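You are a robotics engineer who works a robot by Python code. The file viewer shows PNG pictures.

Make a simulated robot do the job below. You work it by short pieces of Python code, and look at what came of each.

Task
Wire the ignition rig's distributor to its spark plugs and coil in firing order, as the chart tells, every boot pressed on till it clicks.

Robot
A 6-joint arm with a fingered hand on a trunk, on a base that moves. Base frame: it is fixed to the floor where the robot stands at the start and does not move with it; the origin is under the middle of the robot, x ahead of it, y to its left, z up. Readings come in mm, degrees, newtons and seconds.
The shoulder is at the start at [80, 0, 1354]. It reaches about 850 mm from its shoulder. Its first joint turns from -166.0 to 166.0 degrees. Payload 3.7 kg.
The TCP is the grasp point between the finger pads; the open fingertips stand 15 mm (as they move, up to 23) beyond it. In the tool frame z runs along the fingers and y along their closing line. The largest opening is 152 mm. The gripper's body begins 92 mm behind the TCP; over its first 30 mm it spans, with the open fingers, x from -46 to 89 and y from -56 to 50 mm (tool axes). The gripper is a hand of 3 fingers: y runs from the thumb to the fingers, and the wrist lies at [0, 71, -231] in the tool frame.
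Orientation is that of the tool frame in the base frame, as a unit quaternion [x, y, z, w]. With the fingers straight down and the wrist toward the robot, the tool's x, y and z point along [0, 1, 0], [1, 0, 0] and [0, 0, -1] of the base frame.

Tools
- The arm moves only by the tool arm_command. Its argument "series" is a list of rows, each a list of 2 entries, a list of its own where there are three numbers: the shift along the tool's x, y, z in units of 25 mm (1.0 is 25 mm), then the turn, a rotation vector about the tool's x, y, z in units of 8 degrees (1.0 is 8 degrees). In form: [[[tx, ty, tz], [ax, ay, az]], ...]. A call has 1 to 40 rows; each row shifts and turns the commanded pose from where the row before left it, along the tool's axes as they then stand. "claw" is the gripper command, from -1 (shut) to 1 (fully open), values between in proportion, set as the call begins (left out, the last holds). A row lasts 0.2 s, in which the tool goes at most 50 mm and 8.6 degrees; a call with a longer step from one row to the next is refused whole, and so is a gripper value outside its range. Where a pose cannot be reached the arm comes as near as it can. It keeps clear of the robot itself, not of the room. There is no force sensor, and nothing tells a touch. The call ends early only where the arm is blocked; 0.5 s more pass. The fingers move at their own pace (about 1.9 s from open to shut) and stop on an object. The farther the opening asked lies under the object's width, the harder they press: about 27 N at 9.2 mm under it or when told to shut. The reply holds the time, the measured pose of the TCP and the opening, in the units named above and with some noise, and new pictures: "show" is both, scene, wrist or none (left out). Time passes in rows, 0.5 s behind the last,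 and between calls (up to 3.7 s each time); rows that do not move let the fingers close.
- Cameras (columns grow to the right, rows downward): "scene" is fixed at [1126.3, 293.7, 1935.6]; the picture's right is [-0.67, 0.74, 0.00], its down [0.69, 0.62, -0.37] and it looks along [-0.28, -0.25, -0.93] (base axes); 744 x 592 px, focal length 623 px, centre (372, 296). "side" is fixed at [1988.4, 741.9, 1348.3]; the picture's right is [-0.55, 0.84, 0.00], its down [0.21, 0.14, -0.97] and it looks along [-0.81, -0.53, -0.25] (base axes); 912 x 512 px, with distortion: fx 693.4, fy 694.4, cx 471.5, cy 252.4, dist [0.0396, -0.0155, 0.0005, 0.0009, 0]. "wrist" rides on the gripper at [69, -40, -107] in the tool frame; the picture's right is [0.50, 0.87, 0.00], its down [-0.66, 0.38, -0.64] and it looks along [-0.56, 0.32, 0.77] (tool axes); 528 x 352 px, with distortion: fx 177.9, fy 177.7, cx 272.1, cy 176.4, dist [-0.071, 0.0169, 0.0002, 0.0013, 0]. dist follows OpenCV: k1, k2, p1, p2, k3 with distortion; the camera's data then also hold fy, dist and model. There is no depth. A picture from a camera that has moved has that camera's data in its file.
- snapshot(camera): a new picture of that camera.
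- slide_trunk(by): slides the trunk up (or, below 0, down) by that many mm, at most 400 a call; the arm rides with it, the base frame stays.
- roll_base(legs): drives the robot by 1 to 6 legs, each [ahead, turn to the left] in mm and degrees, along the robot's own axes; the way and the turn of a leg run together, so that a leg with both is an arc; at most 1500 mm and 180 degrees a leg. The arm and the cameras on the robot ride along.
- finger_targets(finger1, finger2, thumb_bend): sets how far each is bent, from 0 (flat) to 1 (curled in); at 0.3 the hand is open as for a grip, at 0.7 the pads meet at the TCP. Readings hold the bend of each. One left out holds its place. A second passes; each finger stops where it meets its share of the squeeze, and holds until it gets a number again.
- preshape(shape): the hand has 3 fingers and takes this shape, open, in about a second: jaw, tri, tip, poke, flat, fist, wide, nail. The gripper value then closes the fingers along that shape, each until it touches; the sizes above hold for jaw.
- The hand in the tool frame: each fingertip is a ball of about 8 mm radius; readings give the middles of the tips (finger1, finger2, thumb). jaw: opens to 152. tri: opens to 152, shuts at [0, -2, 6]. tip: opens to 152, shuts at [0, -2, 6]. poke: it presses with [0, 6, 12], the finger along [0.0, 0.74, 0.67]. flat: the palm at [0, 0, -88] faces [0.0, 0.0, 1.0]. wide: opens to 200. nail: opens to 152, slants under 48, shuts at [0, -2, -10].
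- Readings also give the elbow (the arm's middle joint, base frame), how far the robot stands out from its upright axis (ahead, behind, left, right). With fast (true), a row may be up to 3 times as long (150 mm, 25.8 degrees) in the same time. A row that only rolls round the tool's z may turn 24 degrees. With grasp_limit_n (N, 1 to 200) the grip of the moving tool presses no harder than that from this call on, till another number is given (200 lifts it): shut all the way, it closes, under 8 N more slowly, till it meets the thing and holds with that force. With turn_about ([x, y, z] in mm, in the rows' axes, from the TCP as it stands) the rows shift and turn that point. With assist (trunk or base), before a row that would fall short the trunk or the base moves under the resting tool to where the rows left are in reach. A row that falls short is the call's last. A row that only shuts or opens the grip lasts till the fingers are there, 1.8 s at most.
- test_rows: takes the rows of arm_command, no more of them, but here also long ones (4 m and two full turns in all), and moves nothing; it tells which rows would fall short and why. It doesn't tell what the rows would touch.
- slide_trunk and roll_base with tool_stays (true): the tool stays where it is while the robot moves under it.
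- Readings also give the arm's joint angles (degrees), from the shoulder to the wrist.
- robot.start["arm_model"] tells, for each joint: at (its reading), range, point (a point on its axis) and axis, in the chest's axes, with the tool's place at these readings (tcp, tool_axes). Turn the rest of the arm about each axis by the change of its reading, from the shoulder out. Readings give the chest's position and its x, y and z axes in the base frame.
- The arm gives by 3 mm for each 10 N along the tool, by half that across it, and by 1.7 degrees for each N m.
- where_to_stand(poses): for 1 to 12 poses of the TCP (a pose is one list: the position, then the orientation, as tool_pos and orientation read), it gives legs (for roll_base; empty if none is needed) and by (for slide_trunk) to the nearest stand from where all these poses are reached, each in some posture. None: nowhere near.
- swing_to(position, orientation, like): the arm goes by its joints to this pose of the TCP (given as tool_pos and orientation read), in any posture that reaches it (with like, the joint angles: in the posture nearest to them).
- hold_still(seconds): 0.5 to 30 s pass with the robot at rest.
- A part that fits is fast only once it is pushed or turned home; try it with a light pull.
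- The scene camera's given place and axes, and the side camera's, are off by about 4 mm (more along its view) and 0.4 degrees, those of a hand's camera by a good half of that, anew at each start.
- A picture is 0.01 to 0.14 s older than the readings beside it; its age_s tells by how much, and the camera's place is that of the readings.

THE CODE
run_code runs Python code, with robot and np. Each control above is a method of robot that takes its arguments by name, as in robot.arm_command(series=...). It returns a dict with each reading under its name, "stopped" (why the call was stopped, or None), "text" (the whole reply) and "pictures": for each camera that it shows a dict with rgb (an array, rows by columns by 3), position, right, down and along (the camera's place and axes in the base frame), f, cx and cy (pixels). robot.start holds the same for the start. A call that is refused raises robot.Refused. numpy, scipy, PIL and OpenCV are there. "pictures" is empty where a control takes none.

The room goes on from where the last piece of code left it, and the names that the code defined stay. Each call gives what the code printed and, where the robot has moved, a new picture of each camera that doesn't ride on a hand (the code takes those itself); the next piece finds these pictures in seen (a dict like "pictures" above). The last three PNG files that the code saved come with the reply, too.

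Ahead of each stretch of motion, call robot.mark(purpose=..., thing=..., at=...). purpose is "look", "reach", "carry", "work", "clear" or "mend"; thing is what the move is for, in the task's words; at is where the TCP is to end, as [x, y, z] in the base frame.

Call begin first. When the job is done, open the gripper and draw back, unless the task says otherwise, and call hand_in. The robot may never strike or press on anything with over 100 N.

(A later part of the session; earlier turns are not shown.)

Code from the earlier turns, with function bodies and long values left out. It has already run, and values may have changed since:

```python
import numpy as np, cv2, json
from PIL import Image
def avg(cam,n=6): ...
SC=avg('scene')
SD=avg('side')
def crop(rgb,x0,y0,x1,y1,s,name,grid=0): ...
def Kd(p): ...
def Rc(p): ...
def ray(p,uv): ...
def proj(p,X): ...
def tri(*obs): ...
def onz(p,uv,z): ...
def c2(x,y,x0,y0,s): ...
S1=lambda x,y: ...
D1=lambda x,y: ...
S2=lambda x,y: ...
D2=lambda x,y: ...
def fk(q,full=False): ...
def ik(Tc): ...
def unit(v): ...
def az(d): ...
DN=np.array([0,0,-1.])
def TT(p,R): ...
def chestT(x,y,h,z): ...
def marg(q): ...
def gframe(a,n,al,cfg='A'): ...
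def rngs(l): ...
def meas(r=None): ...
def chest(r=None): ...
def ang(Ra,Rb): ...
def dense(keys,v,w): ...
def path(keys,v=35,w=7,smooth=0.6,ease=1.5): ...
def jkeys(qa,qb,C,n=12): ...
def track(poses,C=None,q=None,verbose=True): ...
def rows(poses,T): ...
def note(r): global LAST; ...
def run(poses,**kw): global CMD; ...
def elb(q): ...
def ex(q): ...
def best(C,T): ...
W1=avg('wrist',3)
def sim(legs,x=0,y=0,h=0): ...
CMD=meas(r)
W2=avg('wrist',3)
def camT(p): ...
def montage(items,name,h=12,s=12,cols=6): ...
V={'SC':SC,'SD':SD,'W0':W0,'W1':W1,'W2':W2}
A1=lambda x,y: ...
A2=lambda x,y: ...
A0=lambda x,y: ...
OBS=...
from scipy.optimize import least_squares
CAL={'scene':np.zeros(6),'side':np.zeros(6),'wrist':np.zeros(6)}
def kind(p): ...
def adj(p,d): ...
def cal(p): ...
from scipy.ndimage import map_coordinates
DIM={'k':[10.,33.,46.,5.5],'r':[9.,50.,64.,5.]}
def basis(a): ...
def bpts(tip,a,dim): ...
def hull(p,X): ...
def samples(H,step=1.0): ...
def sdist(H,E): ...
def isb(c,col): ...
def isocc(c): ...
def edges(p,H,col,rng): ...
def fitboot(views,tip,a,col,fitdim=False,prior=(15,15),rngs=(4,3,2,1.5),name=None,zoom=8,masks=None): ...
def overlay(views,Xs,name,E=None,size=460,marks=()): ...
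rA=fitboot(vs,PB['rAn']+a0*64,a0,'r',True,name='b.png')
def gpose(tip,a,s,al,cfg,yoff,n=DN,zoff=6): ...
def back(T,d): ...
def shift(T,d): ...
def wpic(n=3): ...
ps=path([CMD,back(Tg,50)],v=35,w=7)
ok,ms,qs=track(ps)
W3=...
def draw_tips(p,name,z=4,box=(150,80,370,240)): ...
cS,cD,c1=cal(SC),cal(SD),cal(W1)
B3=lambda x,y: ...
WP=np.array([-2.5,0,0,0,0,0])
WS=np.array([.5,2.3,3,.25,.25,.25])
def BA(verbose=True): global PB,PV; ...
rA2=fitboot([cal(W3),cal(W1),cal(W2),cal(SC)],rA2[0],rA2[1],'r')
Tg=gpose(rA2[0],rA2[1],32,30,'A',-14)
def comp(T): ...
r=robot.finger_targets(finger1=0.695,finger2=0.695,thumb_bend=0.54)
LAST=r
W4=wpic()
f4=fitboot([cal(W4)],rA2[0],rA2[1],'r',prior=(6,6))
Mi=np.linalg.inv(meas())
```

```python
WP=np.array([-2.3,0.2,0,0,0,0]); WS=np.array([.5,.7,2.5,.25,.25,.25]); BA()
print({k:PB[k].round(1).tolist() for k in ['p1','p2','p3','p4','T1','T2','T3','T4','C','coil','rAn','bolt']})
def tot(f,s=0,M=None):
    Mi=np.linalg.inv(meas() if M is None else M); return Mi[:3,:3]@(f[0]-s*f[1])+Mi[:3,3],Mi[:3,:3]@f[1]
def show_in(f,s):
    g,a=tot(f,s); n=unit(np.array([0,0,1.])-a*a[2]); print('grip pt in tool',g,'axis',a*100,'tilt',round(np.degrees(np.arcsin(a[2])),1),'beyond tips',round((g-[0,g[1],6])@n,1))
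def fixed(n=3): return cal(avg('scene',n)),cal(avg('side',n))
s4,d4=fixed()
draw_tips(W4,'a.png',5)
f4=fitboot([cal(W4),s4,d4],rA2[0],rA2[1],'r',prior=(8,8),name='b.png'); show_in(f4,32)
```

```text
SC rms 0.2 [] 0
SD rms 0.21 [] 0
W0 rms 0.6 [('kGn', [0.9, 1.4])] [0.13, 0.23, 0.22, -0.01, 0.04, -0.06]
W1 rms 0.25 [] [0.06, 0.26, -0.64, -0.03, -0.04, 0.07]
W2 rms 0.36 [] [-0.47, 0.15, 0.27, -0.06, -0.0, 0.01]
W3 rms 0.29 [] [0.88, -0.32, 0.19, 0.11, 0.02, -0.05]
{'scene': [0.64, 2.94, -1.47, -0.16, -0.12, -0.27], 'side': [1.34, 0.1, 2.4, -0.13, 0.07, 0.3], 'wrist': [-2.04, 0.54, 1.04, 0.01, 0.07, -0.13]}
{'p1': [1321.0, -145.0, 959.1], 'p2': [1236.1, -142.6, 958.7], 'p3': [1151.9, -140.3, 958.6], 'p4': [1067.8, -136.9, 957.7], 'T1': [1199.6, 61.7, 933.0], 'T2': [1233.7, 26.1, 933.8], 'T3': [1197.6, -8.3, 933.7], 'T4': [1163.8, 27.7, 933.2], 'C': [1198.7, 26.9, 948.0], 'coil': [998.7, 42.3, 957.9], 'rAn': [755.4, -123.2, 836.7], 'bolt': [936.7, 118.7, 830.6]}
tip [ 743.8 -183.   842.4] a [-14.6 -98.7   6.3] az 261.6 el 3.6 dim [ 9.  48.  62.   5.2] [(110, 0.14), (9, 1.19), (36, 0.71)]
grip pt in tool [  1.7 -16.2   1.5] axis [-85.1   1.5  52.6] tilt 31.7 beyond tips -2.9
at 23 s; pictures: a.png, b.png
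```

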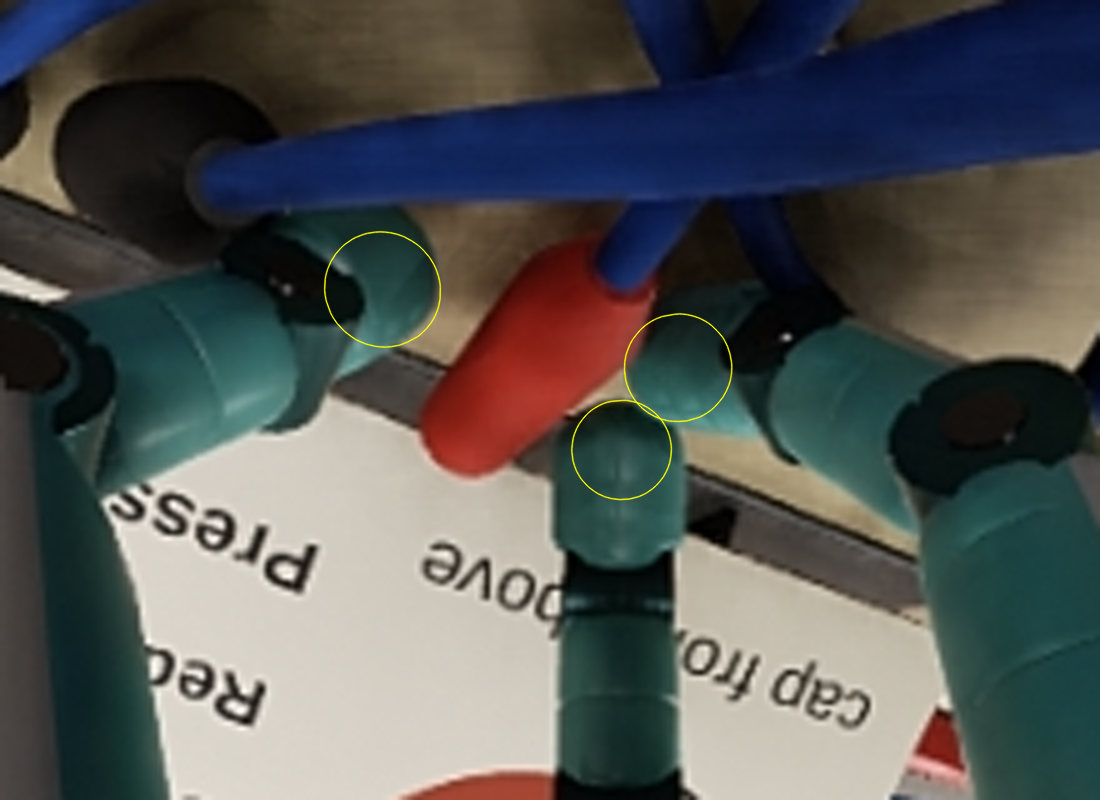

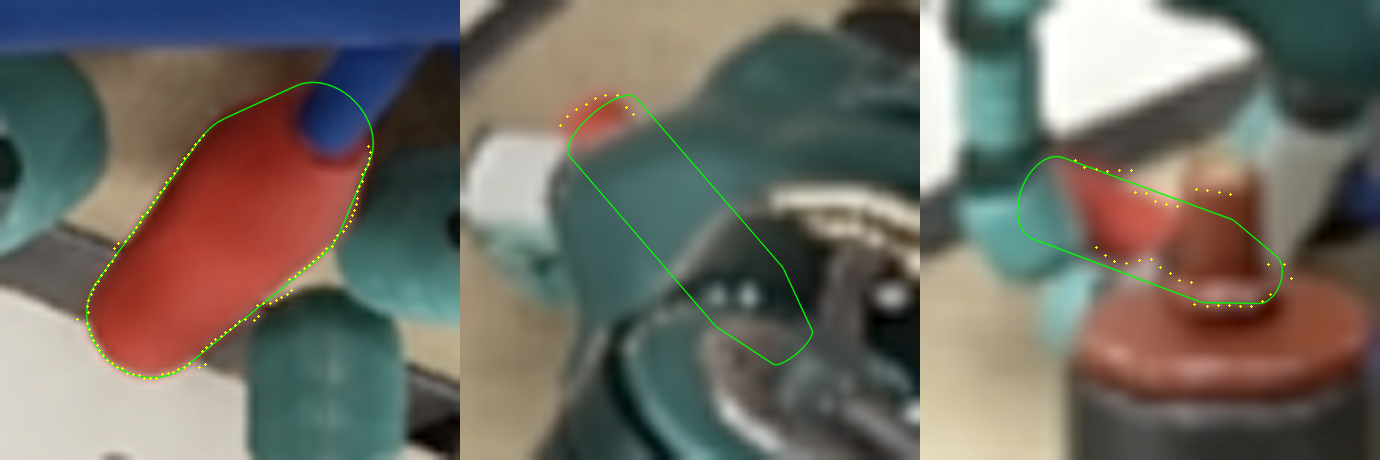

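```python
robot.mark(purpose='reach',thing='red boot of the first lead',at=Tg[:3,3].tolist())
r=robot.finger_targets(finger1=0.70,finger2=0.70,thumb_bend=0.72); note(r); print(r['bend'],r['fingertips'],r['gripper_width'])
W5=wpic(); draw_tips(W5,'a.png',5); s4,d4=fixed()
f5=fitboot([cal(W5)],f4[0],f4[1],'r',prior=(8,8),rngs=(6,4,3,2),name='b.png'); show_in(f5,32)
```

```text
t 23.8 pos [765.0, -154.7, 842.6] dev [0.3 0.8 0.2] ang [ 0.2 -0.4  0.3] q [7.3, 29.3, 0.0, 59.0, -47.3, -64.5, -61.8] stopped None
[0.69, 0.68, 0.67] [[9.0, 4.4, 6.9], [-10.8, 5.7, 7.2], [0.0, -21.1, 9.9]] 12.3
tip [ 752.5 -193.   836.5] a [ -9.5 -99.1  -9.9] az 264.5 el -5.7 dim [ 9.  48.  62.   5.2] [(58, 0.22)]
grip pt in tool [-4.8 -8.3  7. ] axis [-75.1   6.1  65.7] tilt 41.1 beyond tips -2.4
at 24 s; pictures: scene, side, a.png, b.png
```

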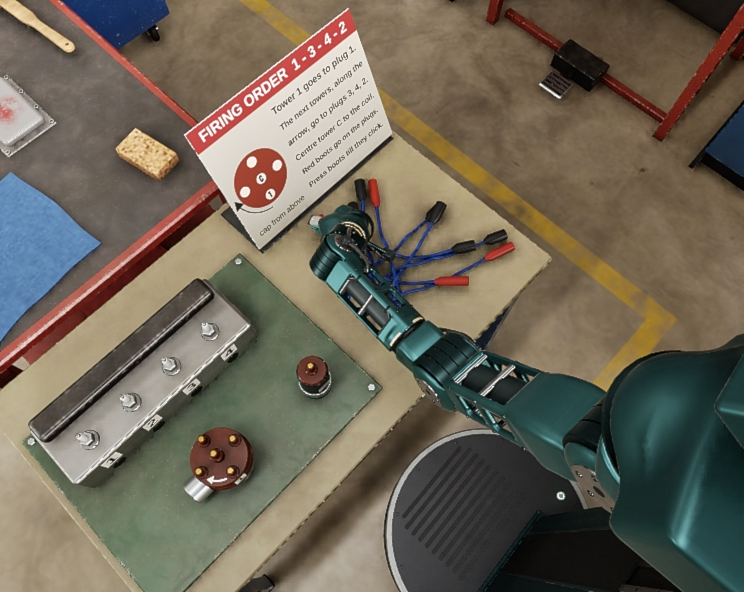

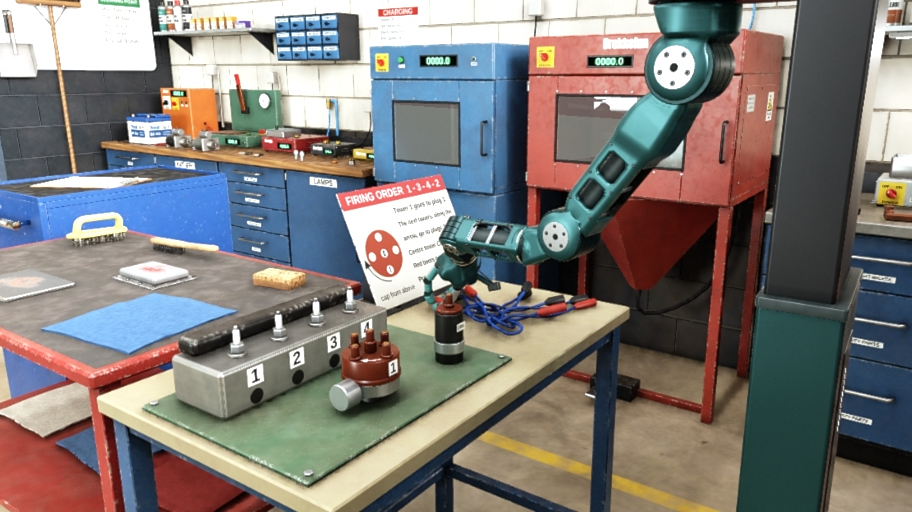

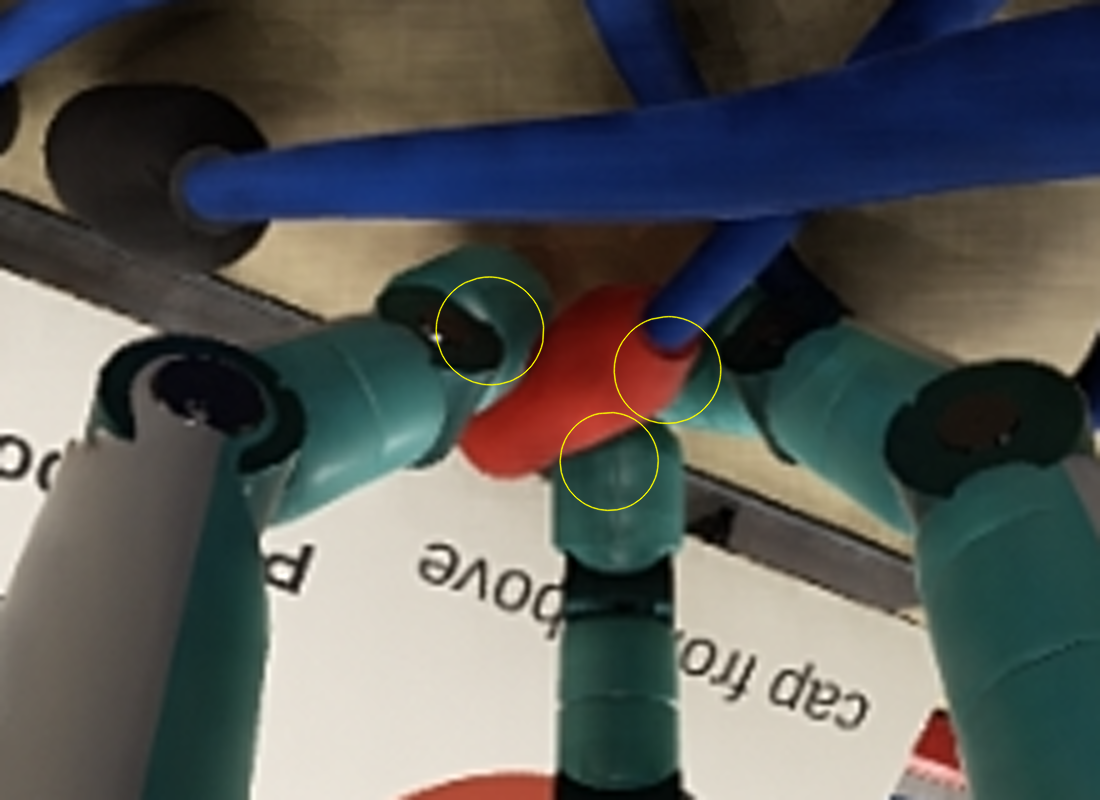

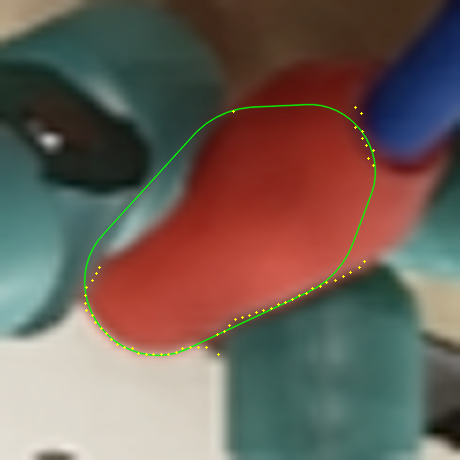

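```python
def edges2(p,H,col,rng):
    S,N=samples(H); t=np.arange(-rng-3,rng+3.01,.25); Q=S[:,None]+N[:,None]*t[None,:,None]; im=p['rgb'].astype(np.float32)
    c=np.stack([map_coordinates(im[...,k],[Q[...,1],Q[...,0]],order=1,mode='nearest') for k in range(3)],-1)
    g=np.linalg.norm(c[:,4:]-c[:,:-4],axis=-1); g=np.pad(g,((0,0),(2,2)))
    b=isb(c,col) if col=='k' else (c[...,0]>40)&(c[...,0]>1.7*c[...,1])&(c[...,0]>1.7*c[...,2])
    ins=np.roll(b,7,1); ob=np.roll(b if col=='r' else b&(c.max(-1)<DARK),-7,1); oc=np.roll(isocc(c),-8,1)|np.roll(isocc(c),-5,1)
    sc_=g*ins*(~ob); sc_[:,:10]=0; sc_[:,-10:]=0; j=sc_.argmax(1); ii=np.arange(len(S)); ok=(sc_[ii,j]>(12 if col=='r' else 9))&(S[:,0]>2)&(S[:,1]>2)&(S[:,0]<im.shape[1]-3)&(S[:,1]<im.shape[0]-3)
    j=np.clip(j,3,len(t)-4); w=np.stack([g[ii,j+k] for k in range(-3,4)],1)**2+1e-6; tt=t[j]+.25*(w*np.arange(-3,4)).sum(1)/w.sum(1)
    return (S+N*tt[:,None])[ok],oc[ii,j][ok]
DARK=60
def fitboot(views,tip,a,col,fitdim=False,prior=(15,15),rngs=(4,3,2,1.5),name=None,masks=None,necks=None,tips=None,extra=None,marks=(),quiet=False,wts=None):
    tip=np.array(tip,float); a=unit(a); dim=np.array(DIM[col]); u,v=basis(a); mid=tip-a*dim[2]/2; wts=wts or [1]*len(views)
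    def un(x):
        aa=unit(a+np.radians(x[3])*u+np.radians(x[4])*v); return mid+x[:3]+aa*dim[2]/2,aa,(dim+x[5:9] if fitdim else dim)
    x=np.zeros(9 if fitdim else 5)
    def pr(x,w=1.):
        t_,a_,d_=un(x); o=[x[:3]/prior[0]*3,x[3:5]/prior[1]*3,x[5:]/2]
        for i,uv in (necks or {}).items(): o.append((proj(views[i],t_-a_*d_[2])-uv)/.4)
        for i,uv in (tips or {}).items(): o.append((proj(views[i],t_)-uv)*w)
        if extra: o.append(np.atleast_1d(extra(t_,a_)))
        return o
    if necks or tips: x=least_squares(lambda x:np.concatenate(pr(x,2.)),x).x
    for rg in rngs:
        EO=[edges2(p,hull(p,bpts(*un(x))),col,rg) for p in views]
        if masks: EO=[(e[m(e)],o[m(e)]) if m and len(e) else (e,o) for (e,o),m in zip(EO,masks)]
        def f(x):
            X=bpts(*un(x)); o=[]
            for p,(e,oc),w in zip(views,EO,wts):
                if len(e): d=sdist(hull(p,X),e); o.append(w*np.where(oc&(d<0),.08*d,d)/.5)
            return np.concatenate(o+pr(x,.2))
        s=least_squares(f,x,loss='cauchy',f_scale=2); x=s.x
    t_,a_,d_=un(x); X=bpts(t_,a_,d_); E=[e for e,o in EO]
    if not quiet: print('tip',t_,'az',round(np.degrees(np.arctan2(a_[1],a_[0]))%360,1),'el',round(np.degrees(np.arcsin(a_[2])),1),'a',a_*100,*(['dim',d_] if fitdim else []),[(len(e),round(float(np.median(np.abs(sdist(hull(p,X),e)))),2)) if len(e) else 0 for p,e in zip(views,E)])
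    if name: overlay(views,[X],name,E,marks=[t_-a_*d_[2],*marks])
    return t_,a_,d_
f5=fitboot([cal(W5),s4,d4],f4[0],f4[1],'r',prior=(10,20),rngs=(4,3,2,1.5),name='b.png',necks={0:(282.8,146.8)},tips={0:(249.6,167.6)},wts=[1,1,0]); show_in(f5,32)
g,a_=tot(f5,0)
for t in LAST['fingertips']: d=np.array(t)-g; print('s',round(-d@a_,1),'dist',round(np.linalg.norm(d-a_*(d@a_)),1),d-a_*(d@a_))
```

```text
tip [ 752.  -183.3  839.3] az 260.2 el -0.9 a [-17.  -98.5  -1.6] [(91, 0.28), (2, 2.05), (19, 0.96)]
grip pt in tool [ 3.  -7.9  1.3] axis [-80.5  -1.3  59.3] tilt 36.4 beyond tips -2.0
s 33.7 dist 14.7 [ 4.7 12.3  6.6]
s 17.6 dist 14.2 [-2.2 13.8 -2.7]
s 24.3 dist 14.0 [  3.2 -13.1   4. ]
at 24 s; pictures: b.png
```

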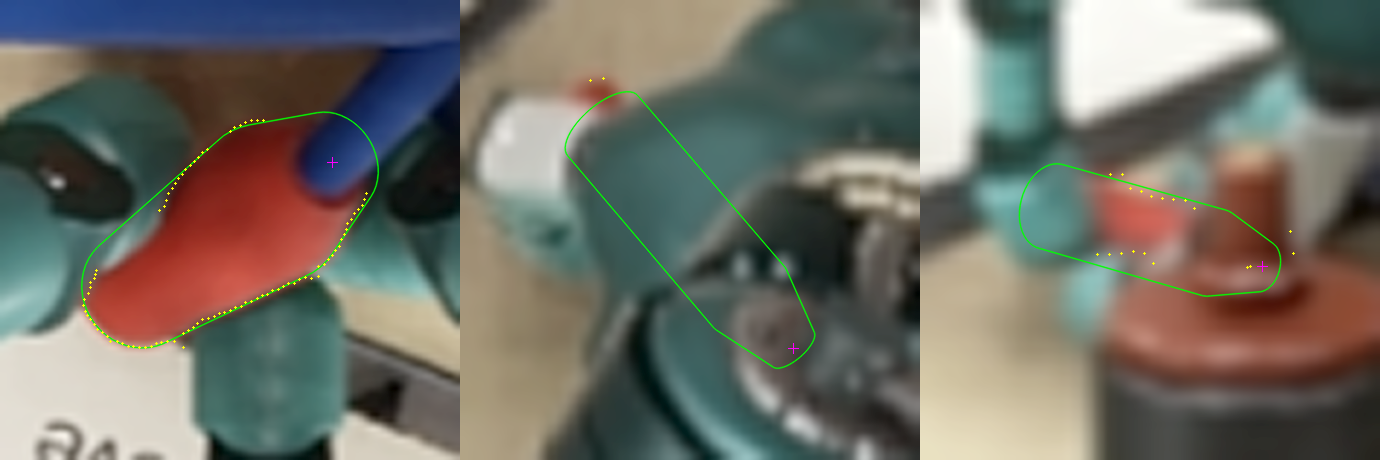

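```python
def qnow(): return np.array(LAST['joint angles'])
def qof(T,near=None):
    s=ik(np.linalg.inv(chest())@T); near=qnow() if near is None else near
    return min(s,key=lambda x:np.abs(x-near).sum()) if s else None
Ttop=TT([860,-90,1330],gframe(DN,az(-90),25)); Tp4=TT(PB['p4']+[0,0,40],gframe(DN,az(-75),36))
print(qof(Ttop),qof(Tp4))
T1_=TT(CMD[:3,3]+[8,35,150],gframe(az(261),DN,42)); q1_=qof(T1_); print(q1_)
gin,ain=tot(f5,0)
for T in jkeys(q1_,qof(Ttop),chest(),8): print(T[:3,3],'neck dir',-T[:3,:3]@ain*100,'z',T[:3,2]*100)
ps=path([CMD,shift(CMD,[0,5,40]),T1_],v=25,w=6); ok,ms,qs=track(ps)
robot.mark(purpose='carry',thing='red boot of the first lead, out of the heap',at=T1_[:3,3].tolist())
run(ps); print(LAST['fingertips']); W6=wpic(); s4,d4=fixed(2)
crop(d4['rgb'],380,130,640,360,4,'a.png'); crop(W6['rgb'],0,0,528,352,2,'c.png')
```

```text
[  22.2   50.8    0.   128.7   63.9 -108.7  106.2] [ -5.5  19.9   0.   97.   48.9 -75.1  66.3]
[  6.6  22.4   0.  100.1 -42.4 -84.6 -81.8]
[ 772.7 -120.5  992.4] neck dir [16.9 98.1 -9.7] z [-10.5 -66.1 -74.3]
[ 790.4 -166.2 1062.8] neck dir [ 41.8  84.8 -32.7] z [ -0.5 -88.  -47.4]
[ 794.  -190.5 1139.3] neck dir [ 68.   65.7 -32.6] z [ -2.1 -98.  -19.8]
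[ 789.1 -196.4 1207.2] neck dir [ 85.6  50.2 -12.4] z [-11.1 -99.4  -0.8]
[ 784.3 -190.3 1259.1] neck dir [88.4 42.8 18.7] z [-21.2 -97.6   5.9]
[ 787.5 -177.2 1294.4] neck dir [75.8 41.5 50.4] z [-26.6 -96.4   1.5]
[ 802.7 -157.8 1316.2] neck dir [51.8 40.5 75.3] z [-24.1 -96.5 -10.3]
[ 828.8 -129.7 1327.6] neck dir [23.7 34.2 91. ] z [-14.2 -95.6 -25.6]
[ 860.  -90. 1330.] neck dir [-1.3 19.8 98. ] z [ -0.  -90.6 -42.3]
rows 8 maxstep 7.0 minmarg 30.4 end [  6.6  22.4   0.  100.1 -42.4 -84.6 -81.8]
t 25.7 pos [771.8, -120.5, 993.3] dev [-0.9 -0.   0.9] ang [0.  0.  0.2] q [6.7, 22.3, 0.0, 100.5, -42.2, -84.6, -82.1] stopped None
[[9.0, 4.4, 6.9], [-9.6, 5.0, 7.3], [0.0, -21.1, 9.9]]
at 26 s; pictures: scene, side, a.png, c.png
```

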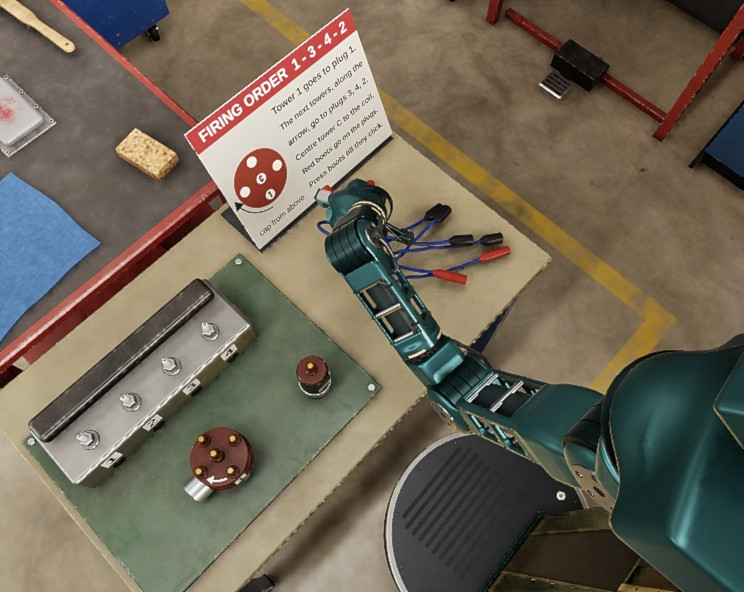

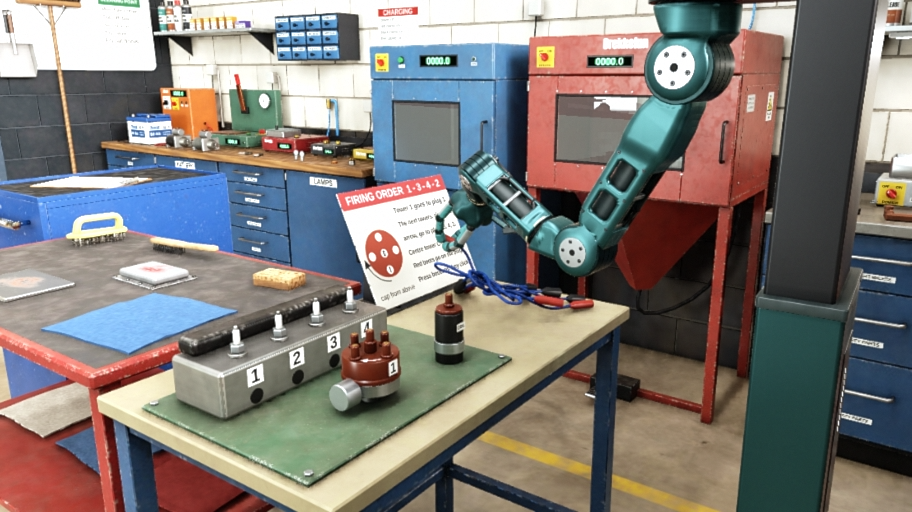

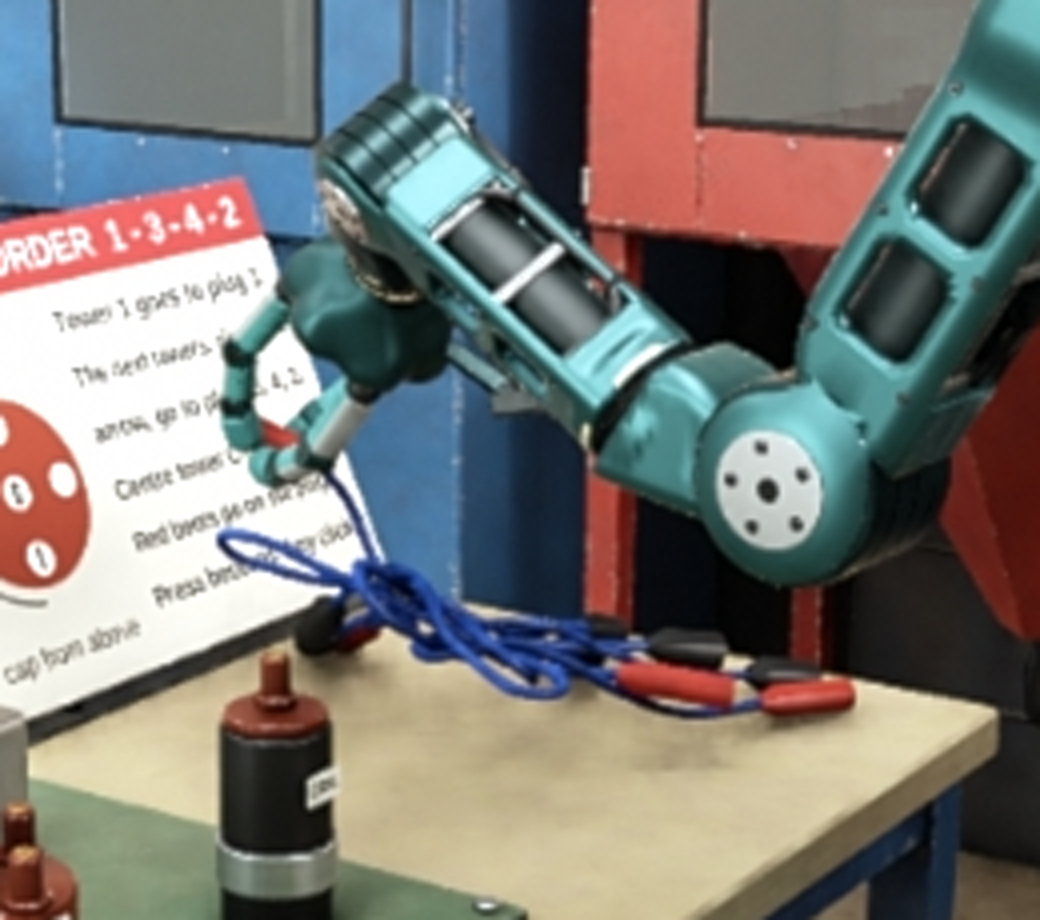

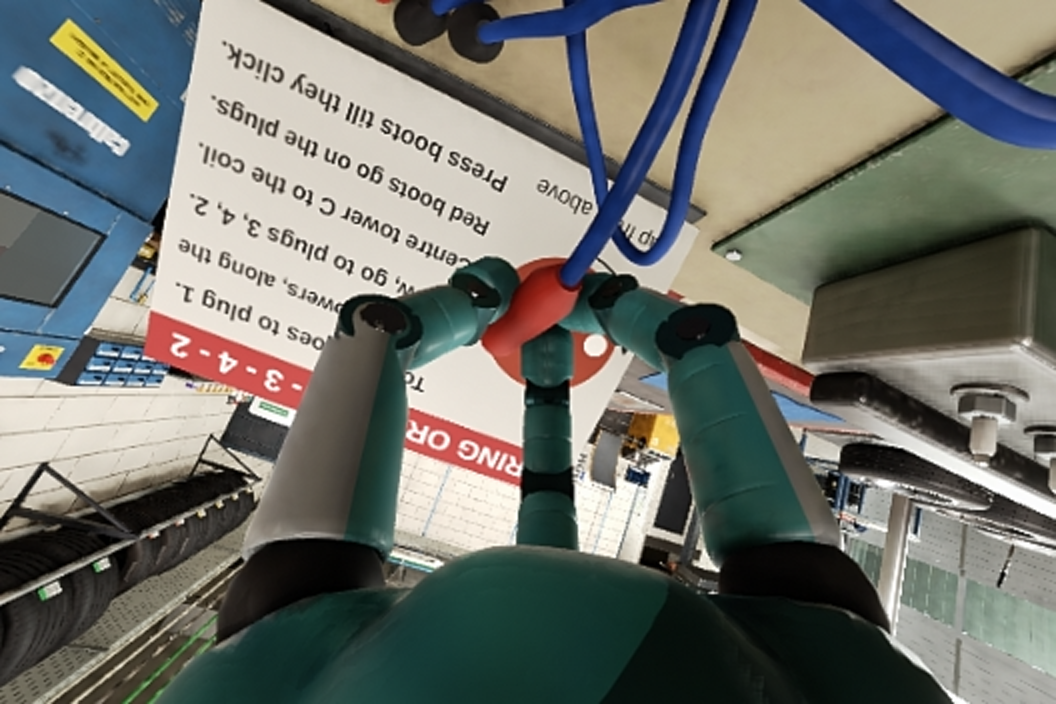

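```python
JK=jkeys(q1_,qof(Ttop),chest(),8)
def Rof(z,neck):
    # tool rotation with fingers along z and the boot's neck as near as may be to 'neck'
    z=unit(z); x=unit(np.array(neck)-z*(np.array(neck)@z)); return np.array([x,np.cross(z,x),z]).T
T2_=TT([765,-85,1120],Rof([-.12,-.85,-.5],[.25,.5,-.8])); print(qof(T2_))
ps=path([CMD,T2_],v=25,w=6); ok,ms,qs=track(ps)
robot.mark(purpose='carry',thing='red boot of the first lead, out of the heap',at=T2_[:3,3].tolist())
if ok and min(marg(q) for q in qs)>2:
    run(ps); print(LAST['fingertips']); W6=wpic(1); s4,d4=fixed(2)
    crop(d4['rgb'],380,110,640,350,4,'a.png'); crop(W6['rgb'],0,0,528,352,2,'c.png')
```

```text
[  9.   20.8   0.  125.7 -39.3 -94.2 -79.8]
rows 7 maxstep 5.0 minmarg 20.8 end [  9.   20.8   0.  125.7 -39.3 -94.2 -79.8]
t 27.8 pos [763.7, -85.2, 1119.1] dev [-1.3 -0.2 -0.9] ang [ 0.4 -0.   0.2] q [9.3, 21.0, 0.0, 125.8, -38.9, -94.5, -80.5] stopped None
[[9.0, 4.4, 6.9], [-9.6, 5.0, 7.3], [0.0, -21.1, 9.9]]
at 29 s; pictures: scene, side, a.png, c.png
```

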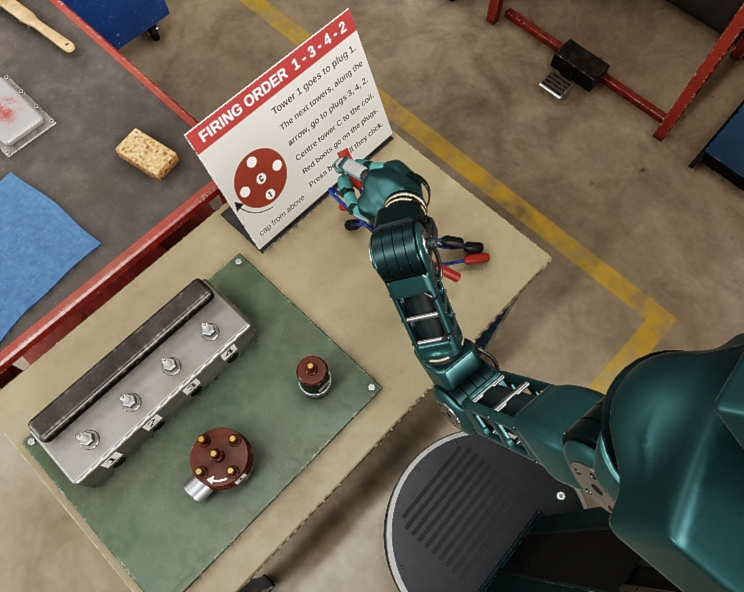

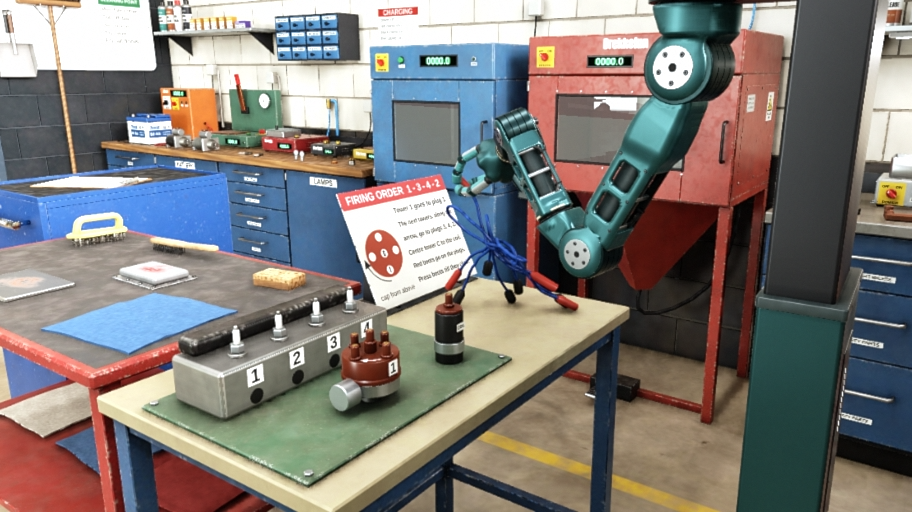

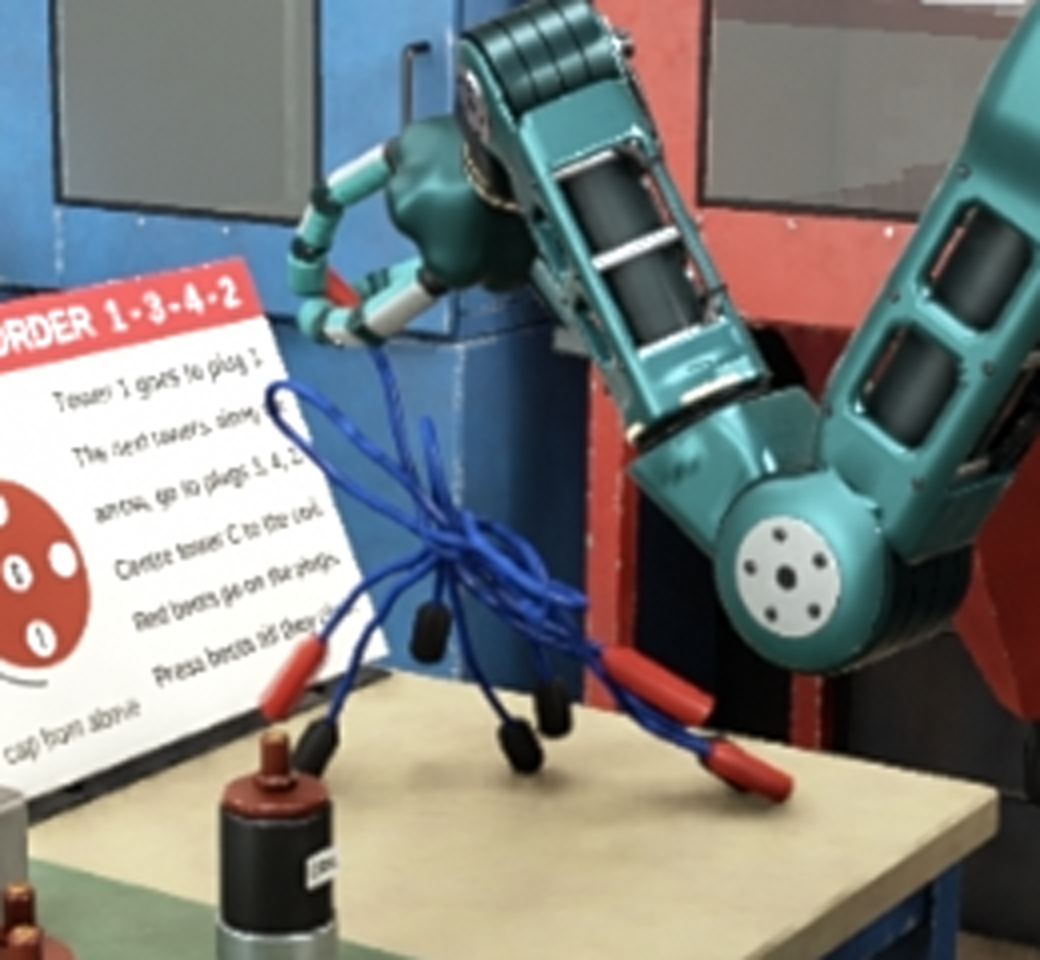

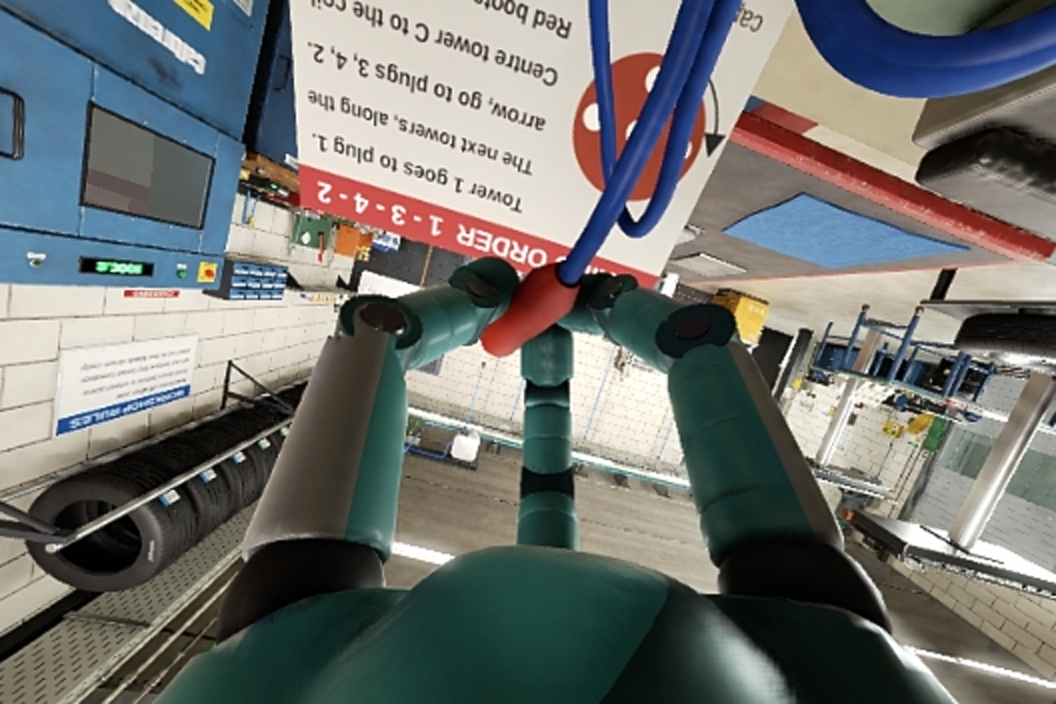

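```python
for p_ in ([745,-75,1220],[745,-75,1320],[745,-75,1400]):
    for z_ in ([-.15,-.9,-.35],[-.2,-.95,-.1],[-.3,-.9,.2]):
        print(p_,z_,qof(TT(p_,Rof(z_,[.25,.3,-.9]))))
T3_=TT([745,-75,1215],Rof([-.15,-.9,-.35],[.25,.3,-.9]))
ps=path([CMD,T3_],v=25,w=6); ok,ms,qs=track(ps)
robot.mark(purpose='carry',thing='red boot of the first lead, out of the heap',at=T3_[:3,3].tolist())
if ok and min(marg(q) for q in qs)>2:
    run(ps); print(LAST['fingertips']); W6=wpic(1); s4,d4=fixed(2)
    crop(d4['rgb'],380,90,640,340,4,'a.png')
```

```text
[745, -75, 1220] [-0.15, -0.9, -0.35] [  12.    29.4    0.   134.3  -38.4 -100.7  -84.4]
[745, -75, 1220] [-0.2, -0.95, -0.1] [ 10.2  18.    0.  134.6 -42.2 -81.2 -66.8]
[745, -75, 1220] [-0.3, -0.9, 0.2] [  5.4   9.7   0.  125.3 -64.2 -62.8 -35.1]
[745, -75, 1320] [-0.15, -0.9, -0.35] [  12.    48.2    0.   133.5  -42.1 -114.5  -96.6]
[745, -75, 1320] [-0.2, -0.95, -0.1] [ 10.2  36.2   0.  138.2 -42.1 -97.5 -81.4]
[745, -75, 1320] [-0.3, -0.9, 0.2] [  5.4  23.6   0.  133.8 -56.4 -74.1 -56. ]
[745, -75, 1400] [-0.15, -0.9, -0.35] None
[745, -75, 1400] [-0.2, -0.95, -0.1] [  10.2   52.2    0.   135.7  -44.1 -107.3  -90.8]
[745, -75, 1400] [-0.3, -0.9, 0.2] [  5.4  38.2   0.  135.6 -53.7 -83.5 -69.7]
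rows 6 maxstep 2.0 minmarg 12.8 end [ 12.   28.5   0.  134.2 -38.3 -99.9 -83.8]
t 31.3 pos [743.6, -75.6, 1214.5] dev [-1.4 -0.6 -0.5] ang [-0.1 -0.   0.1] q [12.3, 28.5, 0.0, 134.2, -37.9, -99.8, -83.9] stopped None
[[9.0, 4.4, 6.9], [-9.6, 5.0, 7.3], [0.0, -21.1, 9.9]]
at 32 s; pictures: scene, side, a.png
```

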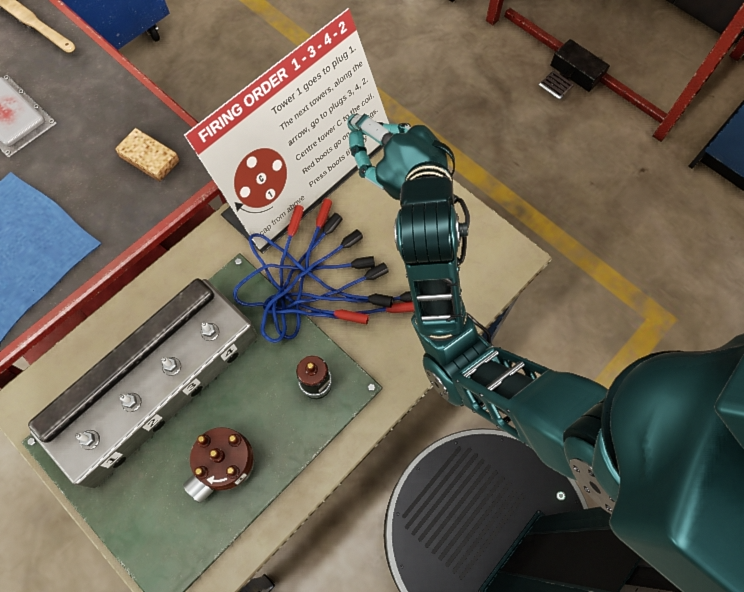

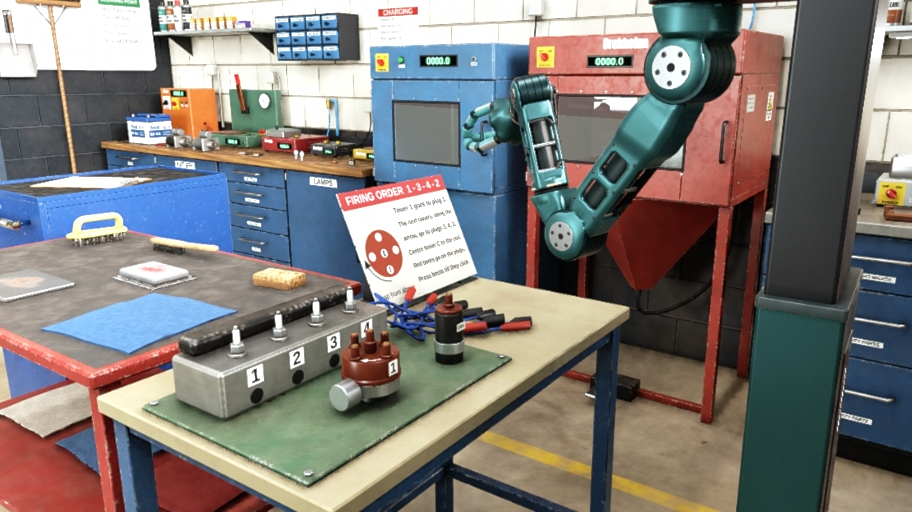

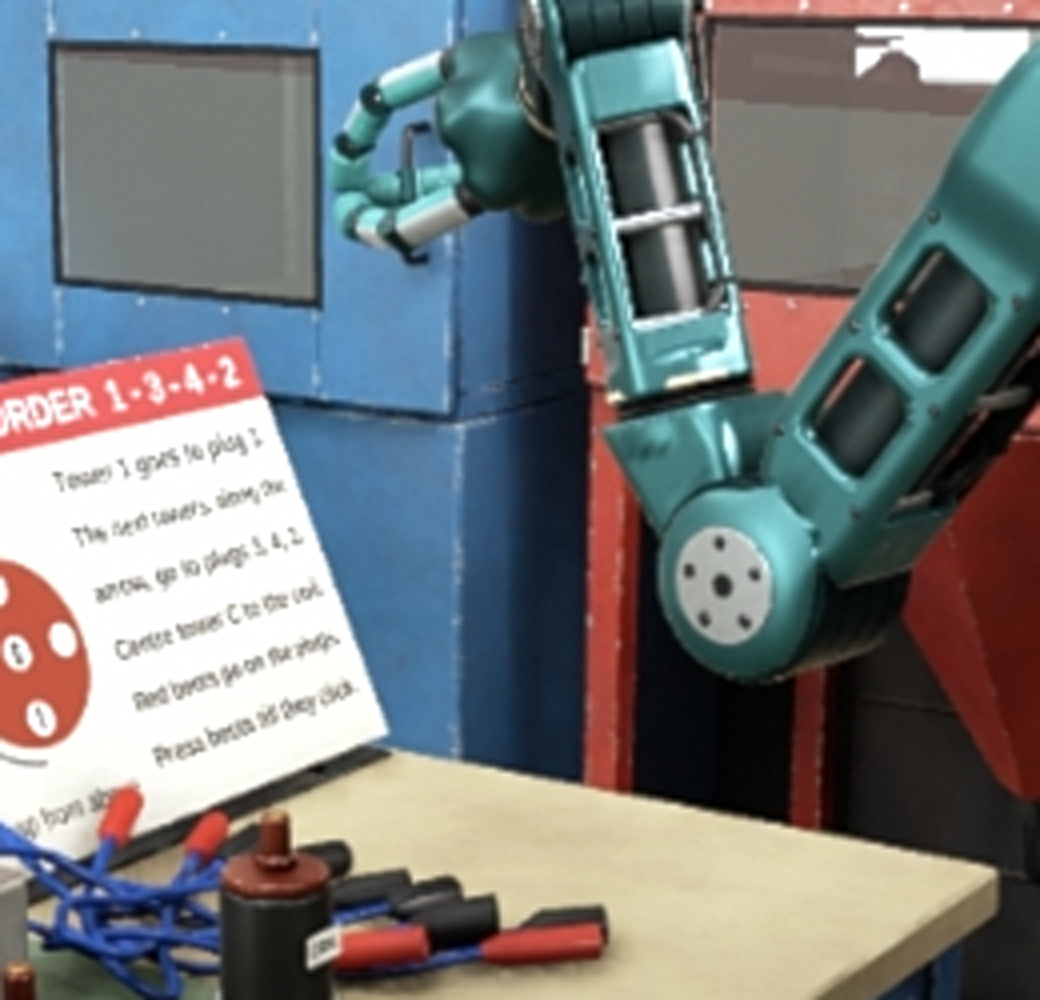

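```python
print(LAST['text'])
W7=wpic(); draw_tips(W7,'a.png',5); s5,d5=fixed(5)
crop(s5['rgb'],215,185,425,355,6,'b.png',10); crop(d5['rgb'],350,270,550,360,7,'c.png',10)
```

```text
time_s: 31.3
tool_pos: [743.6, -75.6, 1214.5]
orientation: [0.679, 0.467, -0.393, 0.409]
gripper_width: 12.6
shape: fingers
bend: [0.69, 0.68, 0.67]
fingertips: [[9.0, 4.4, 6.9], [-9.6, 5.0, 7.3], [0.0, -21.1, 9.9]]
joint angles: [12.3, 28.5, 0.0, 134.2, -37.9, -99.8, -83.9]
elbow: [870.6, 230.8, 1072.6]
joints allow a turn about the tool's z of: [20.0, -90.0]
trunk travel left (down, up): [-715.0, 125.0]
robot x, y, heading: [905.2, 498.1, -89.0]
stands out: [595.0, 268.0, 304.0, 304.0]
chest position: [905.7, 499.7, 1355.5]
chest axes: [[0.0161, -0.9999, -0.0004], [0.9999, 0.0161, 0.0003], [-0.0003, -0.0004, 1.0]]
at 32 s; pictures: a.png, b.png, c.png
```

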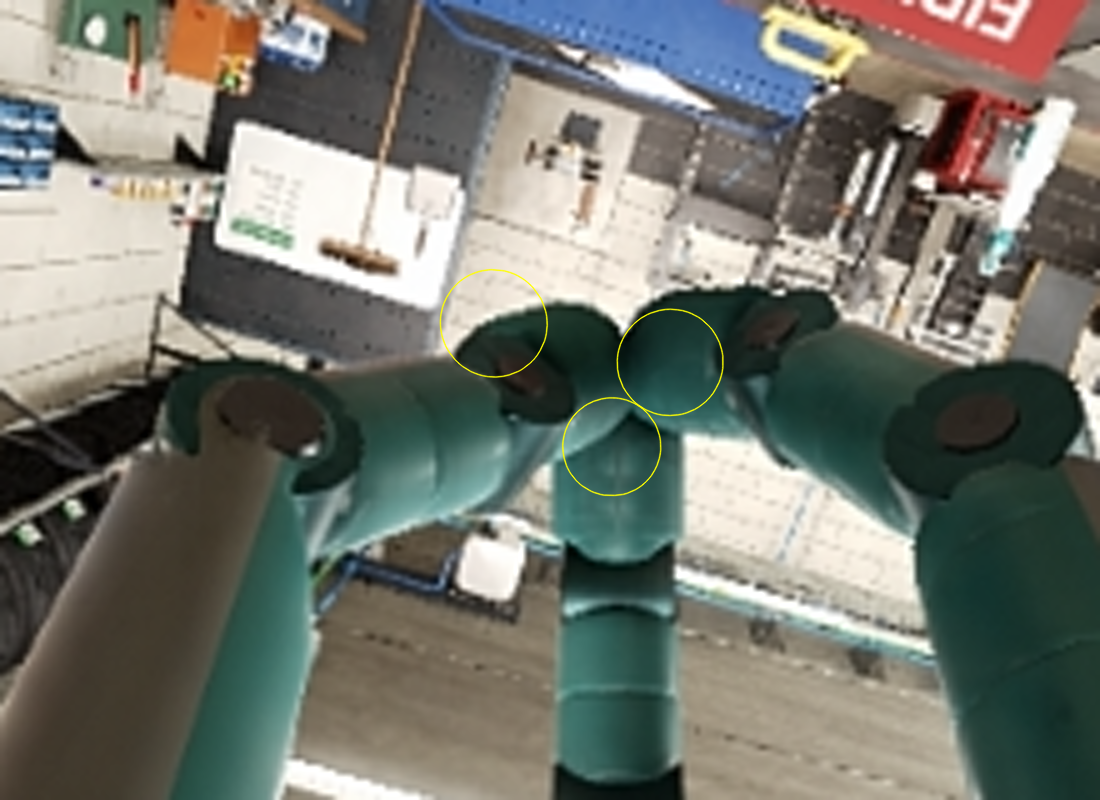

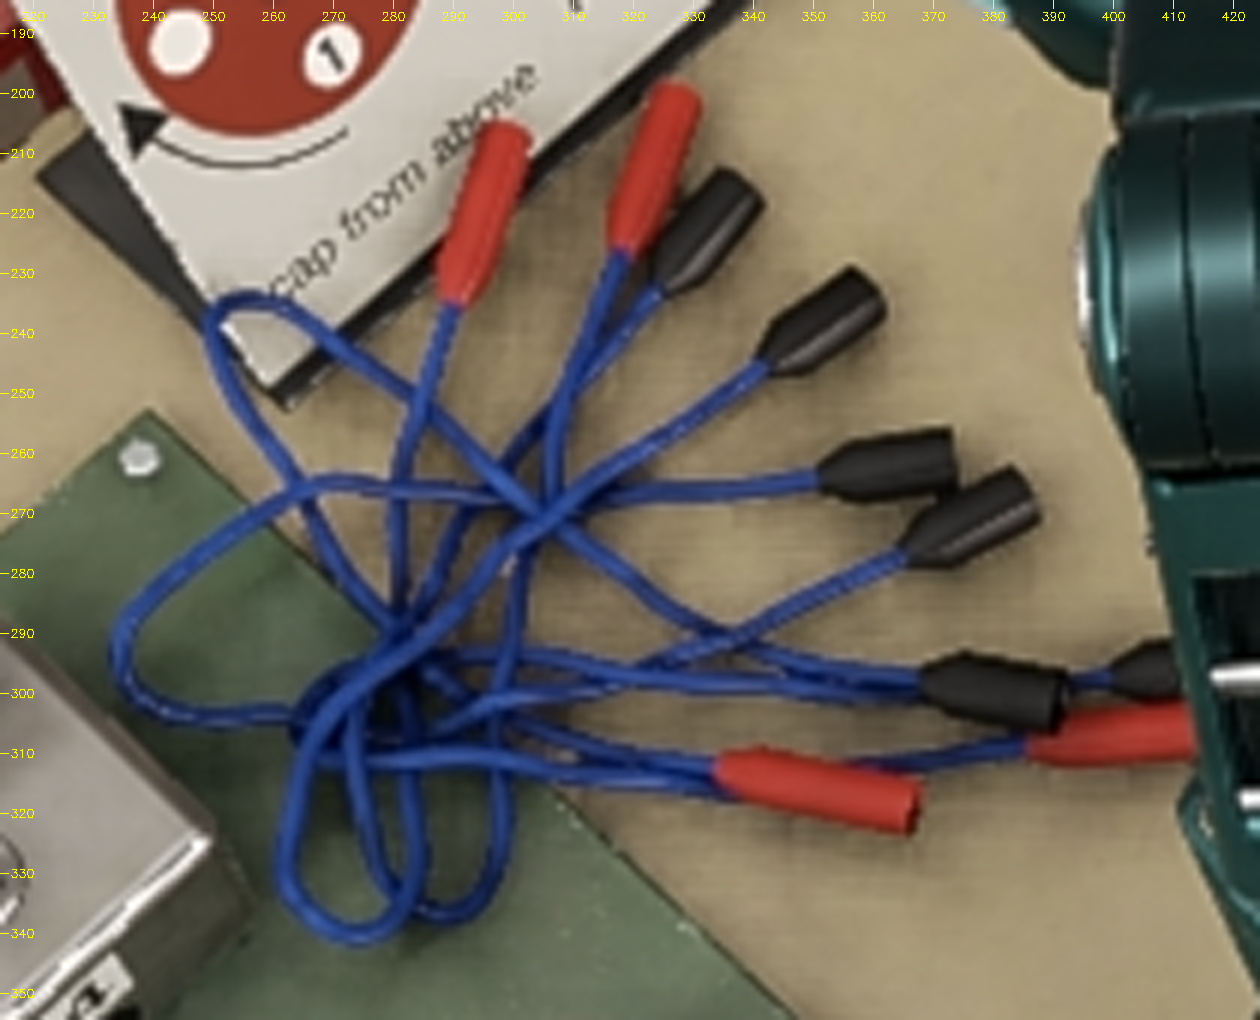

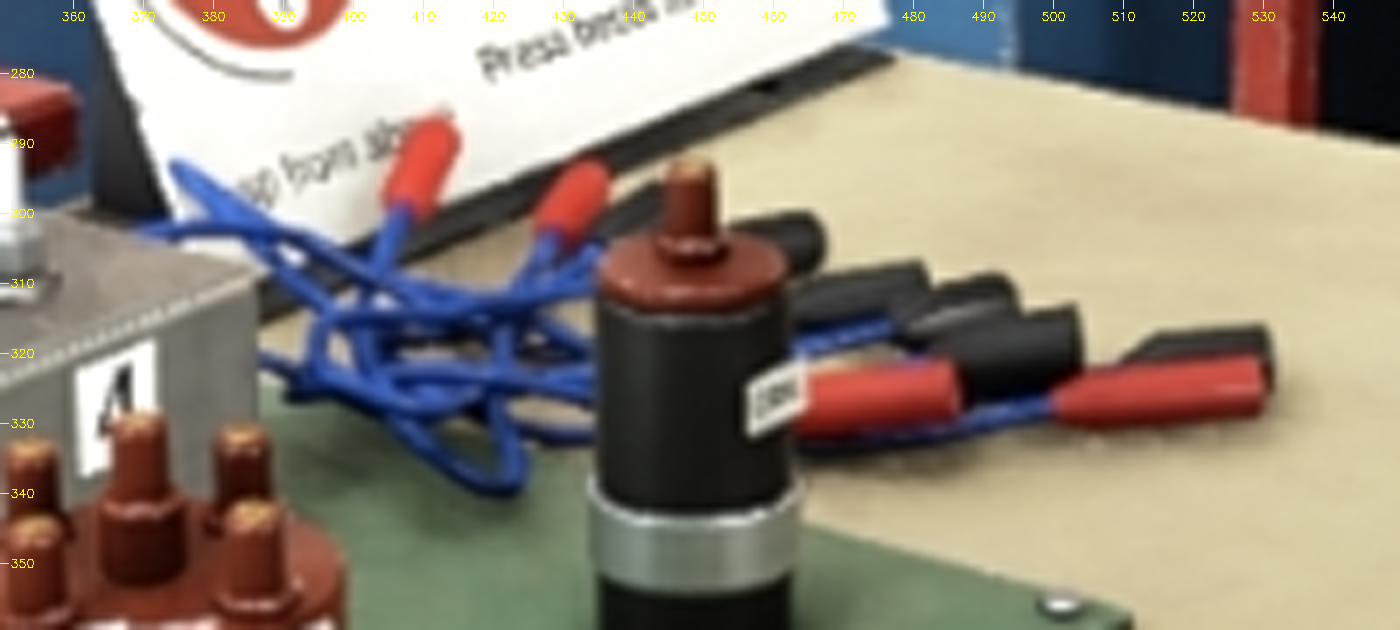

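```python
s5,d5=fixed(16)
def enh(rgb,gam=.7,k=1.0):
    g=rgb.astype(np.float32); bl=cv2.GaussianBlur(g,(0,0),1.1); sh=np.clip(g+k*(g-bl),0,255); return (255*(sh/255)**gam).astype(np.uint8)
crop(enh(s5['rgb']),245,240,345,345,11,'a.png',10)
b=s5['rgb'][...,2].astype(np.float32); b=np.clip((b-40)*2,0,255).astype(np.uint8)
crop(enh(np.dstack([b]*3),.9,.8),255,255,325,325,15,'b.png',10)
crop(enh(d5['rgb']),362,285,445,345,14,'c.png',10)
```

```text
at 32 s; pictures: a.png, b.png, c.png
```

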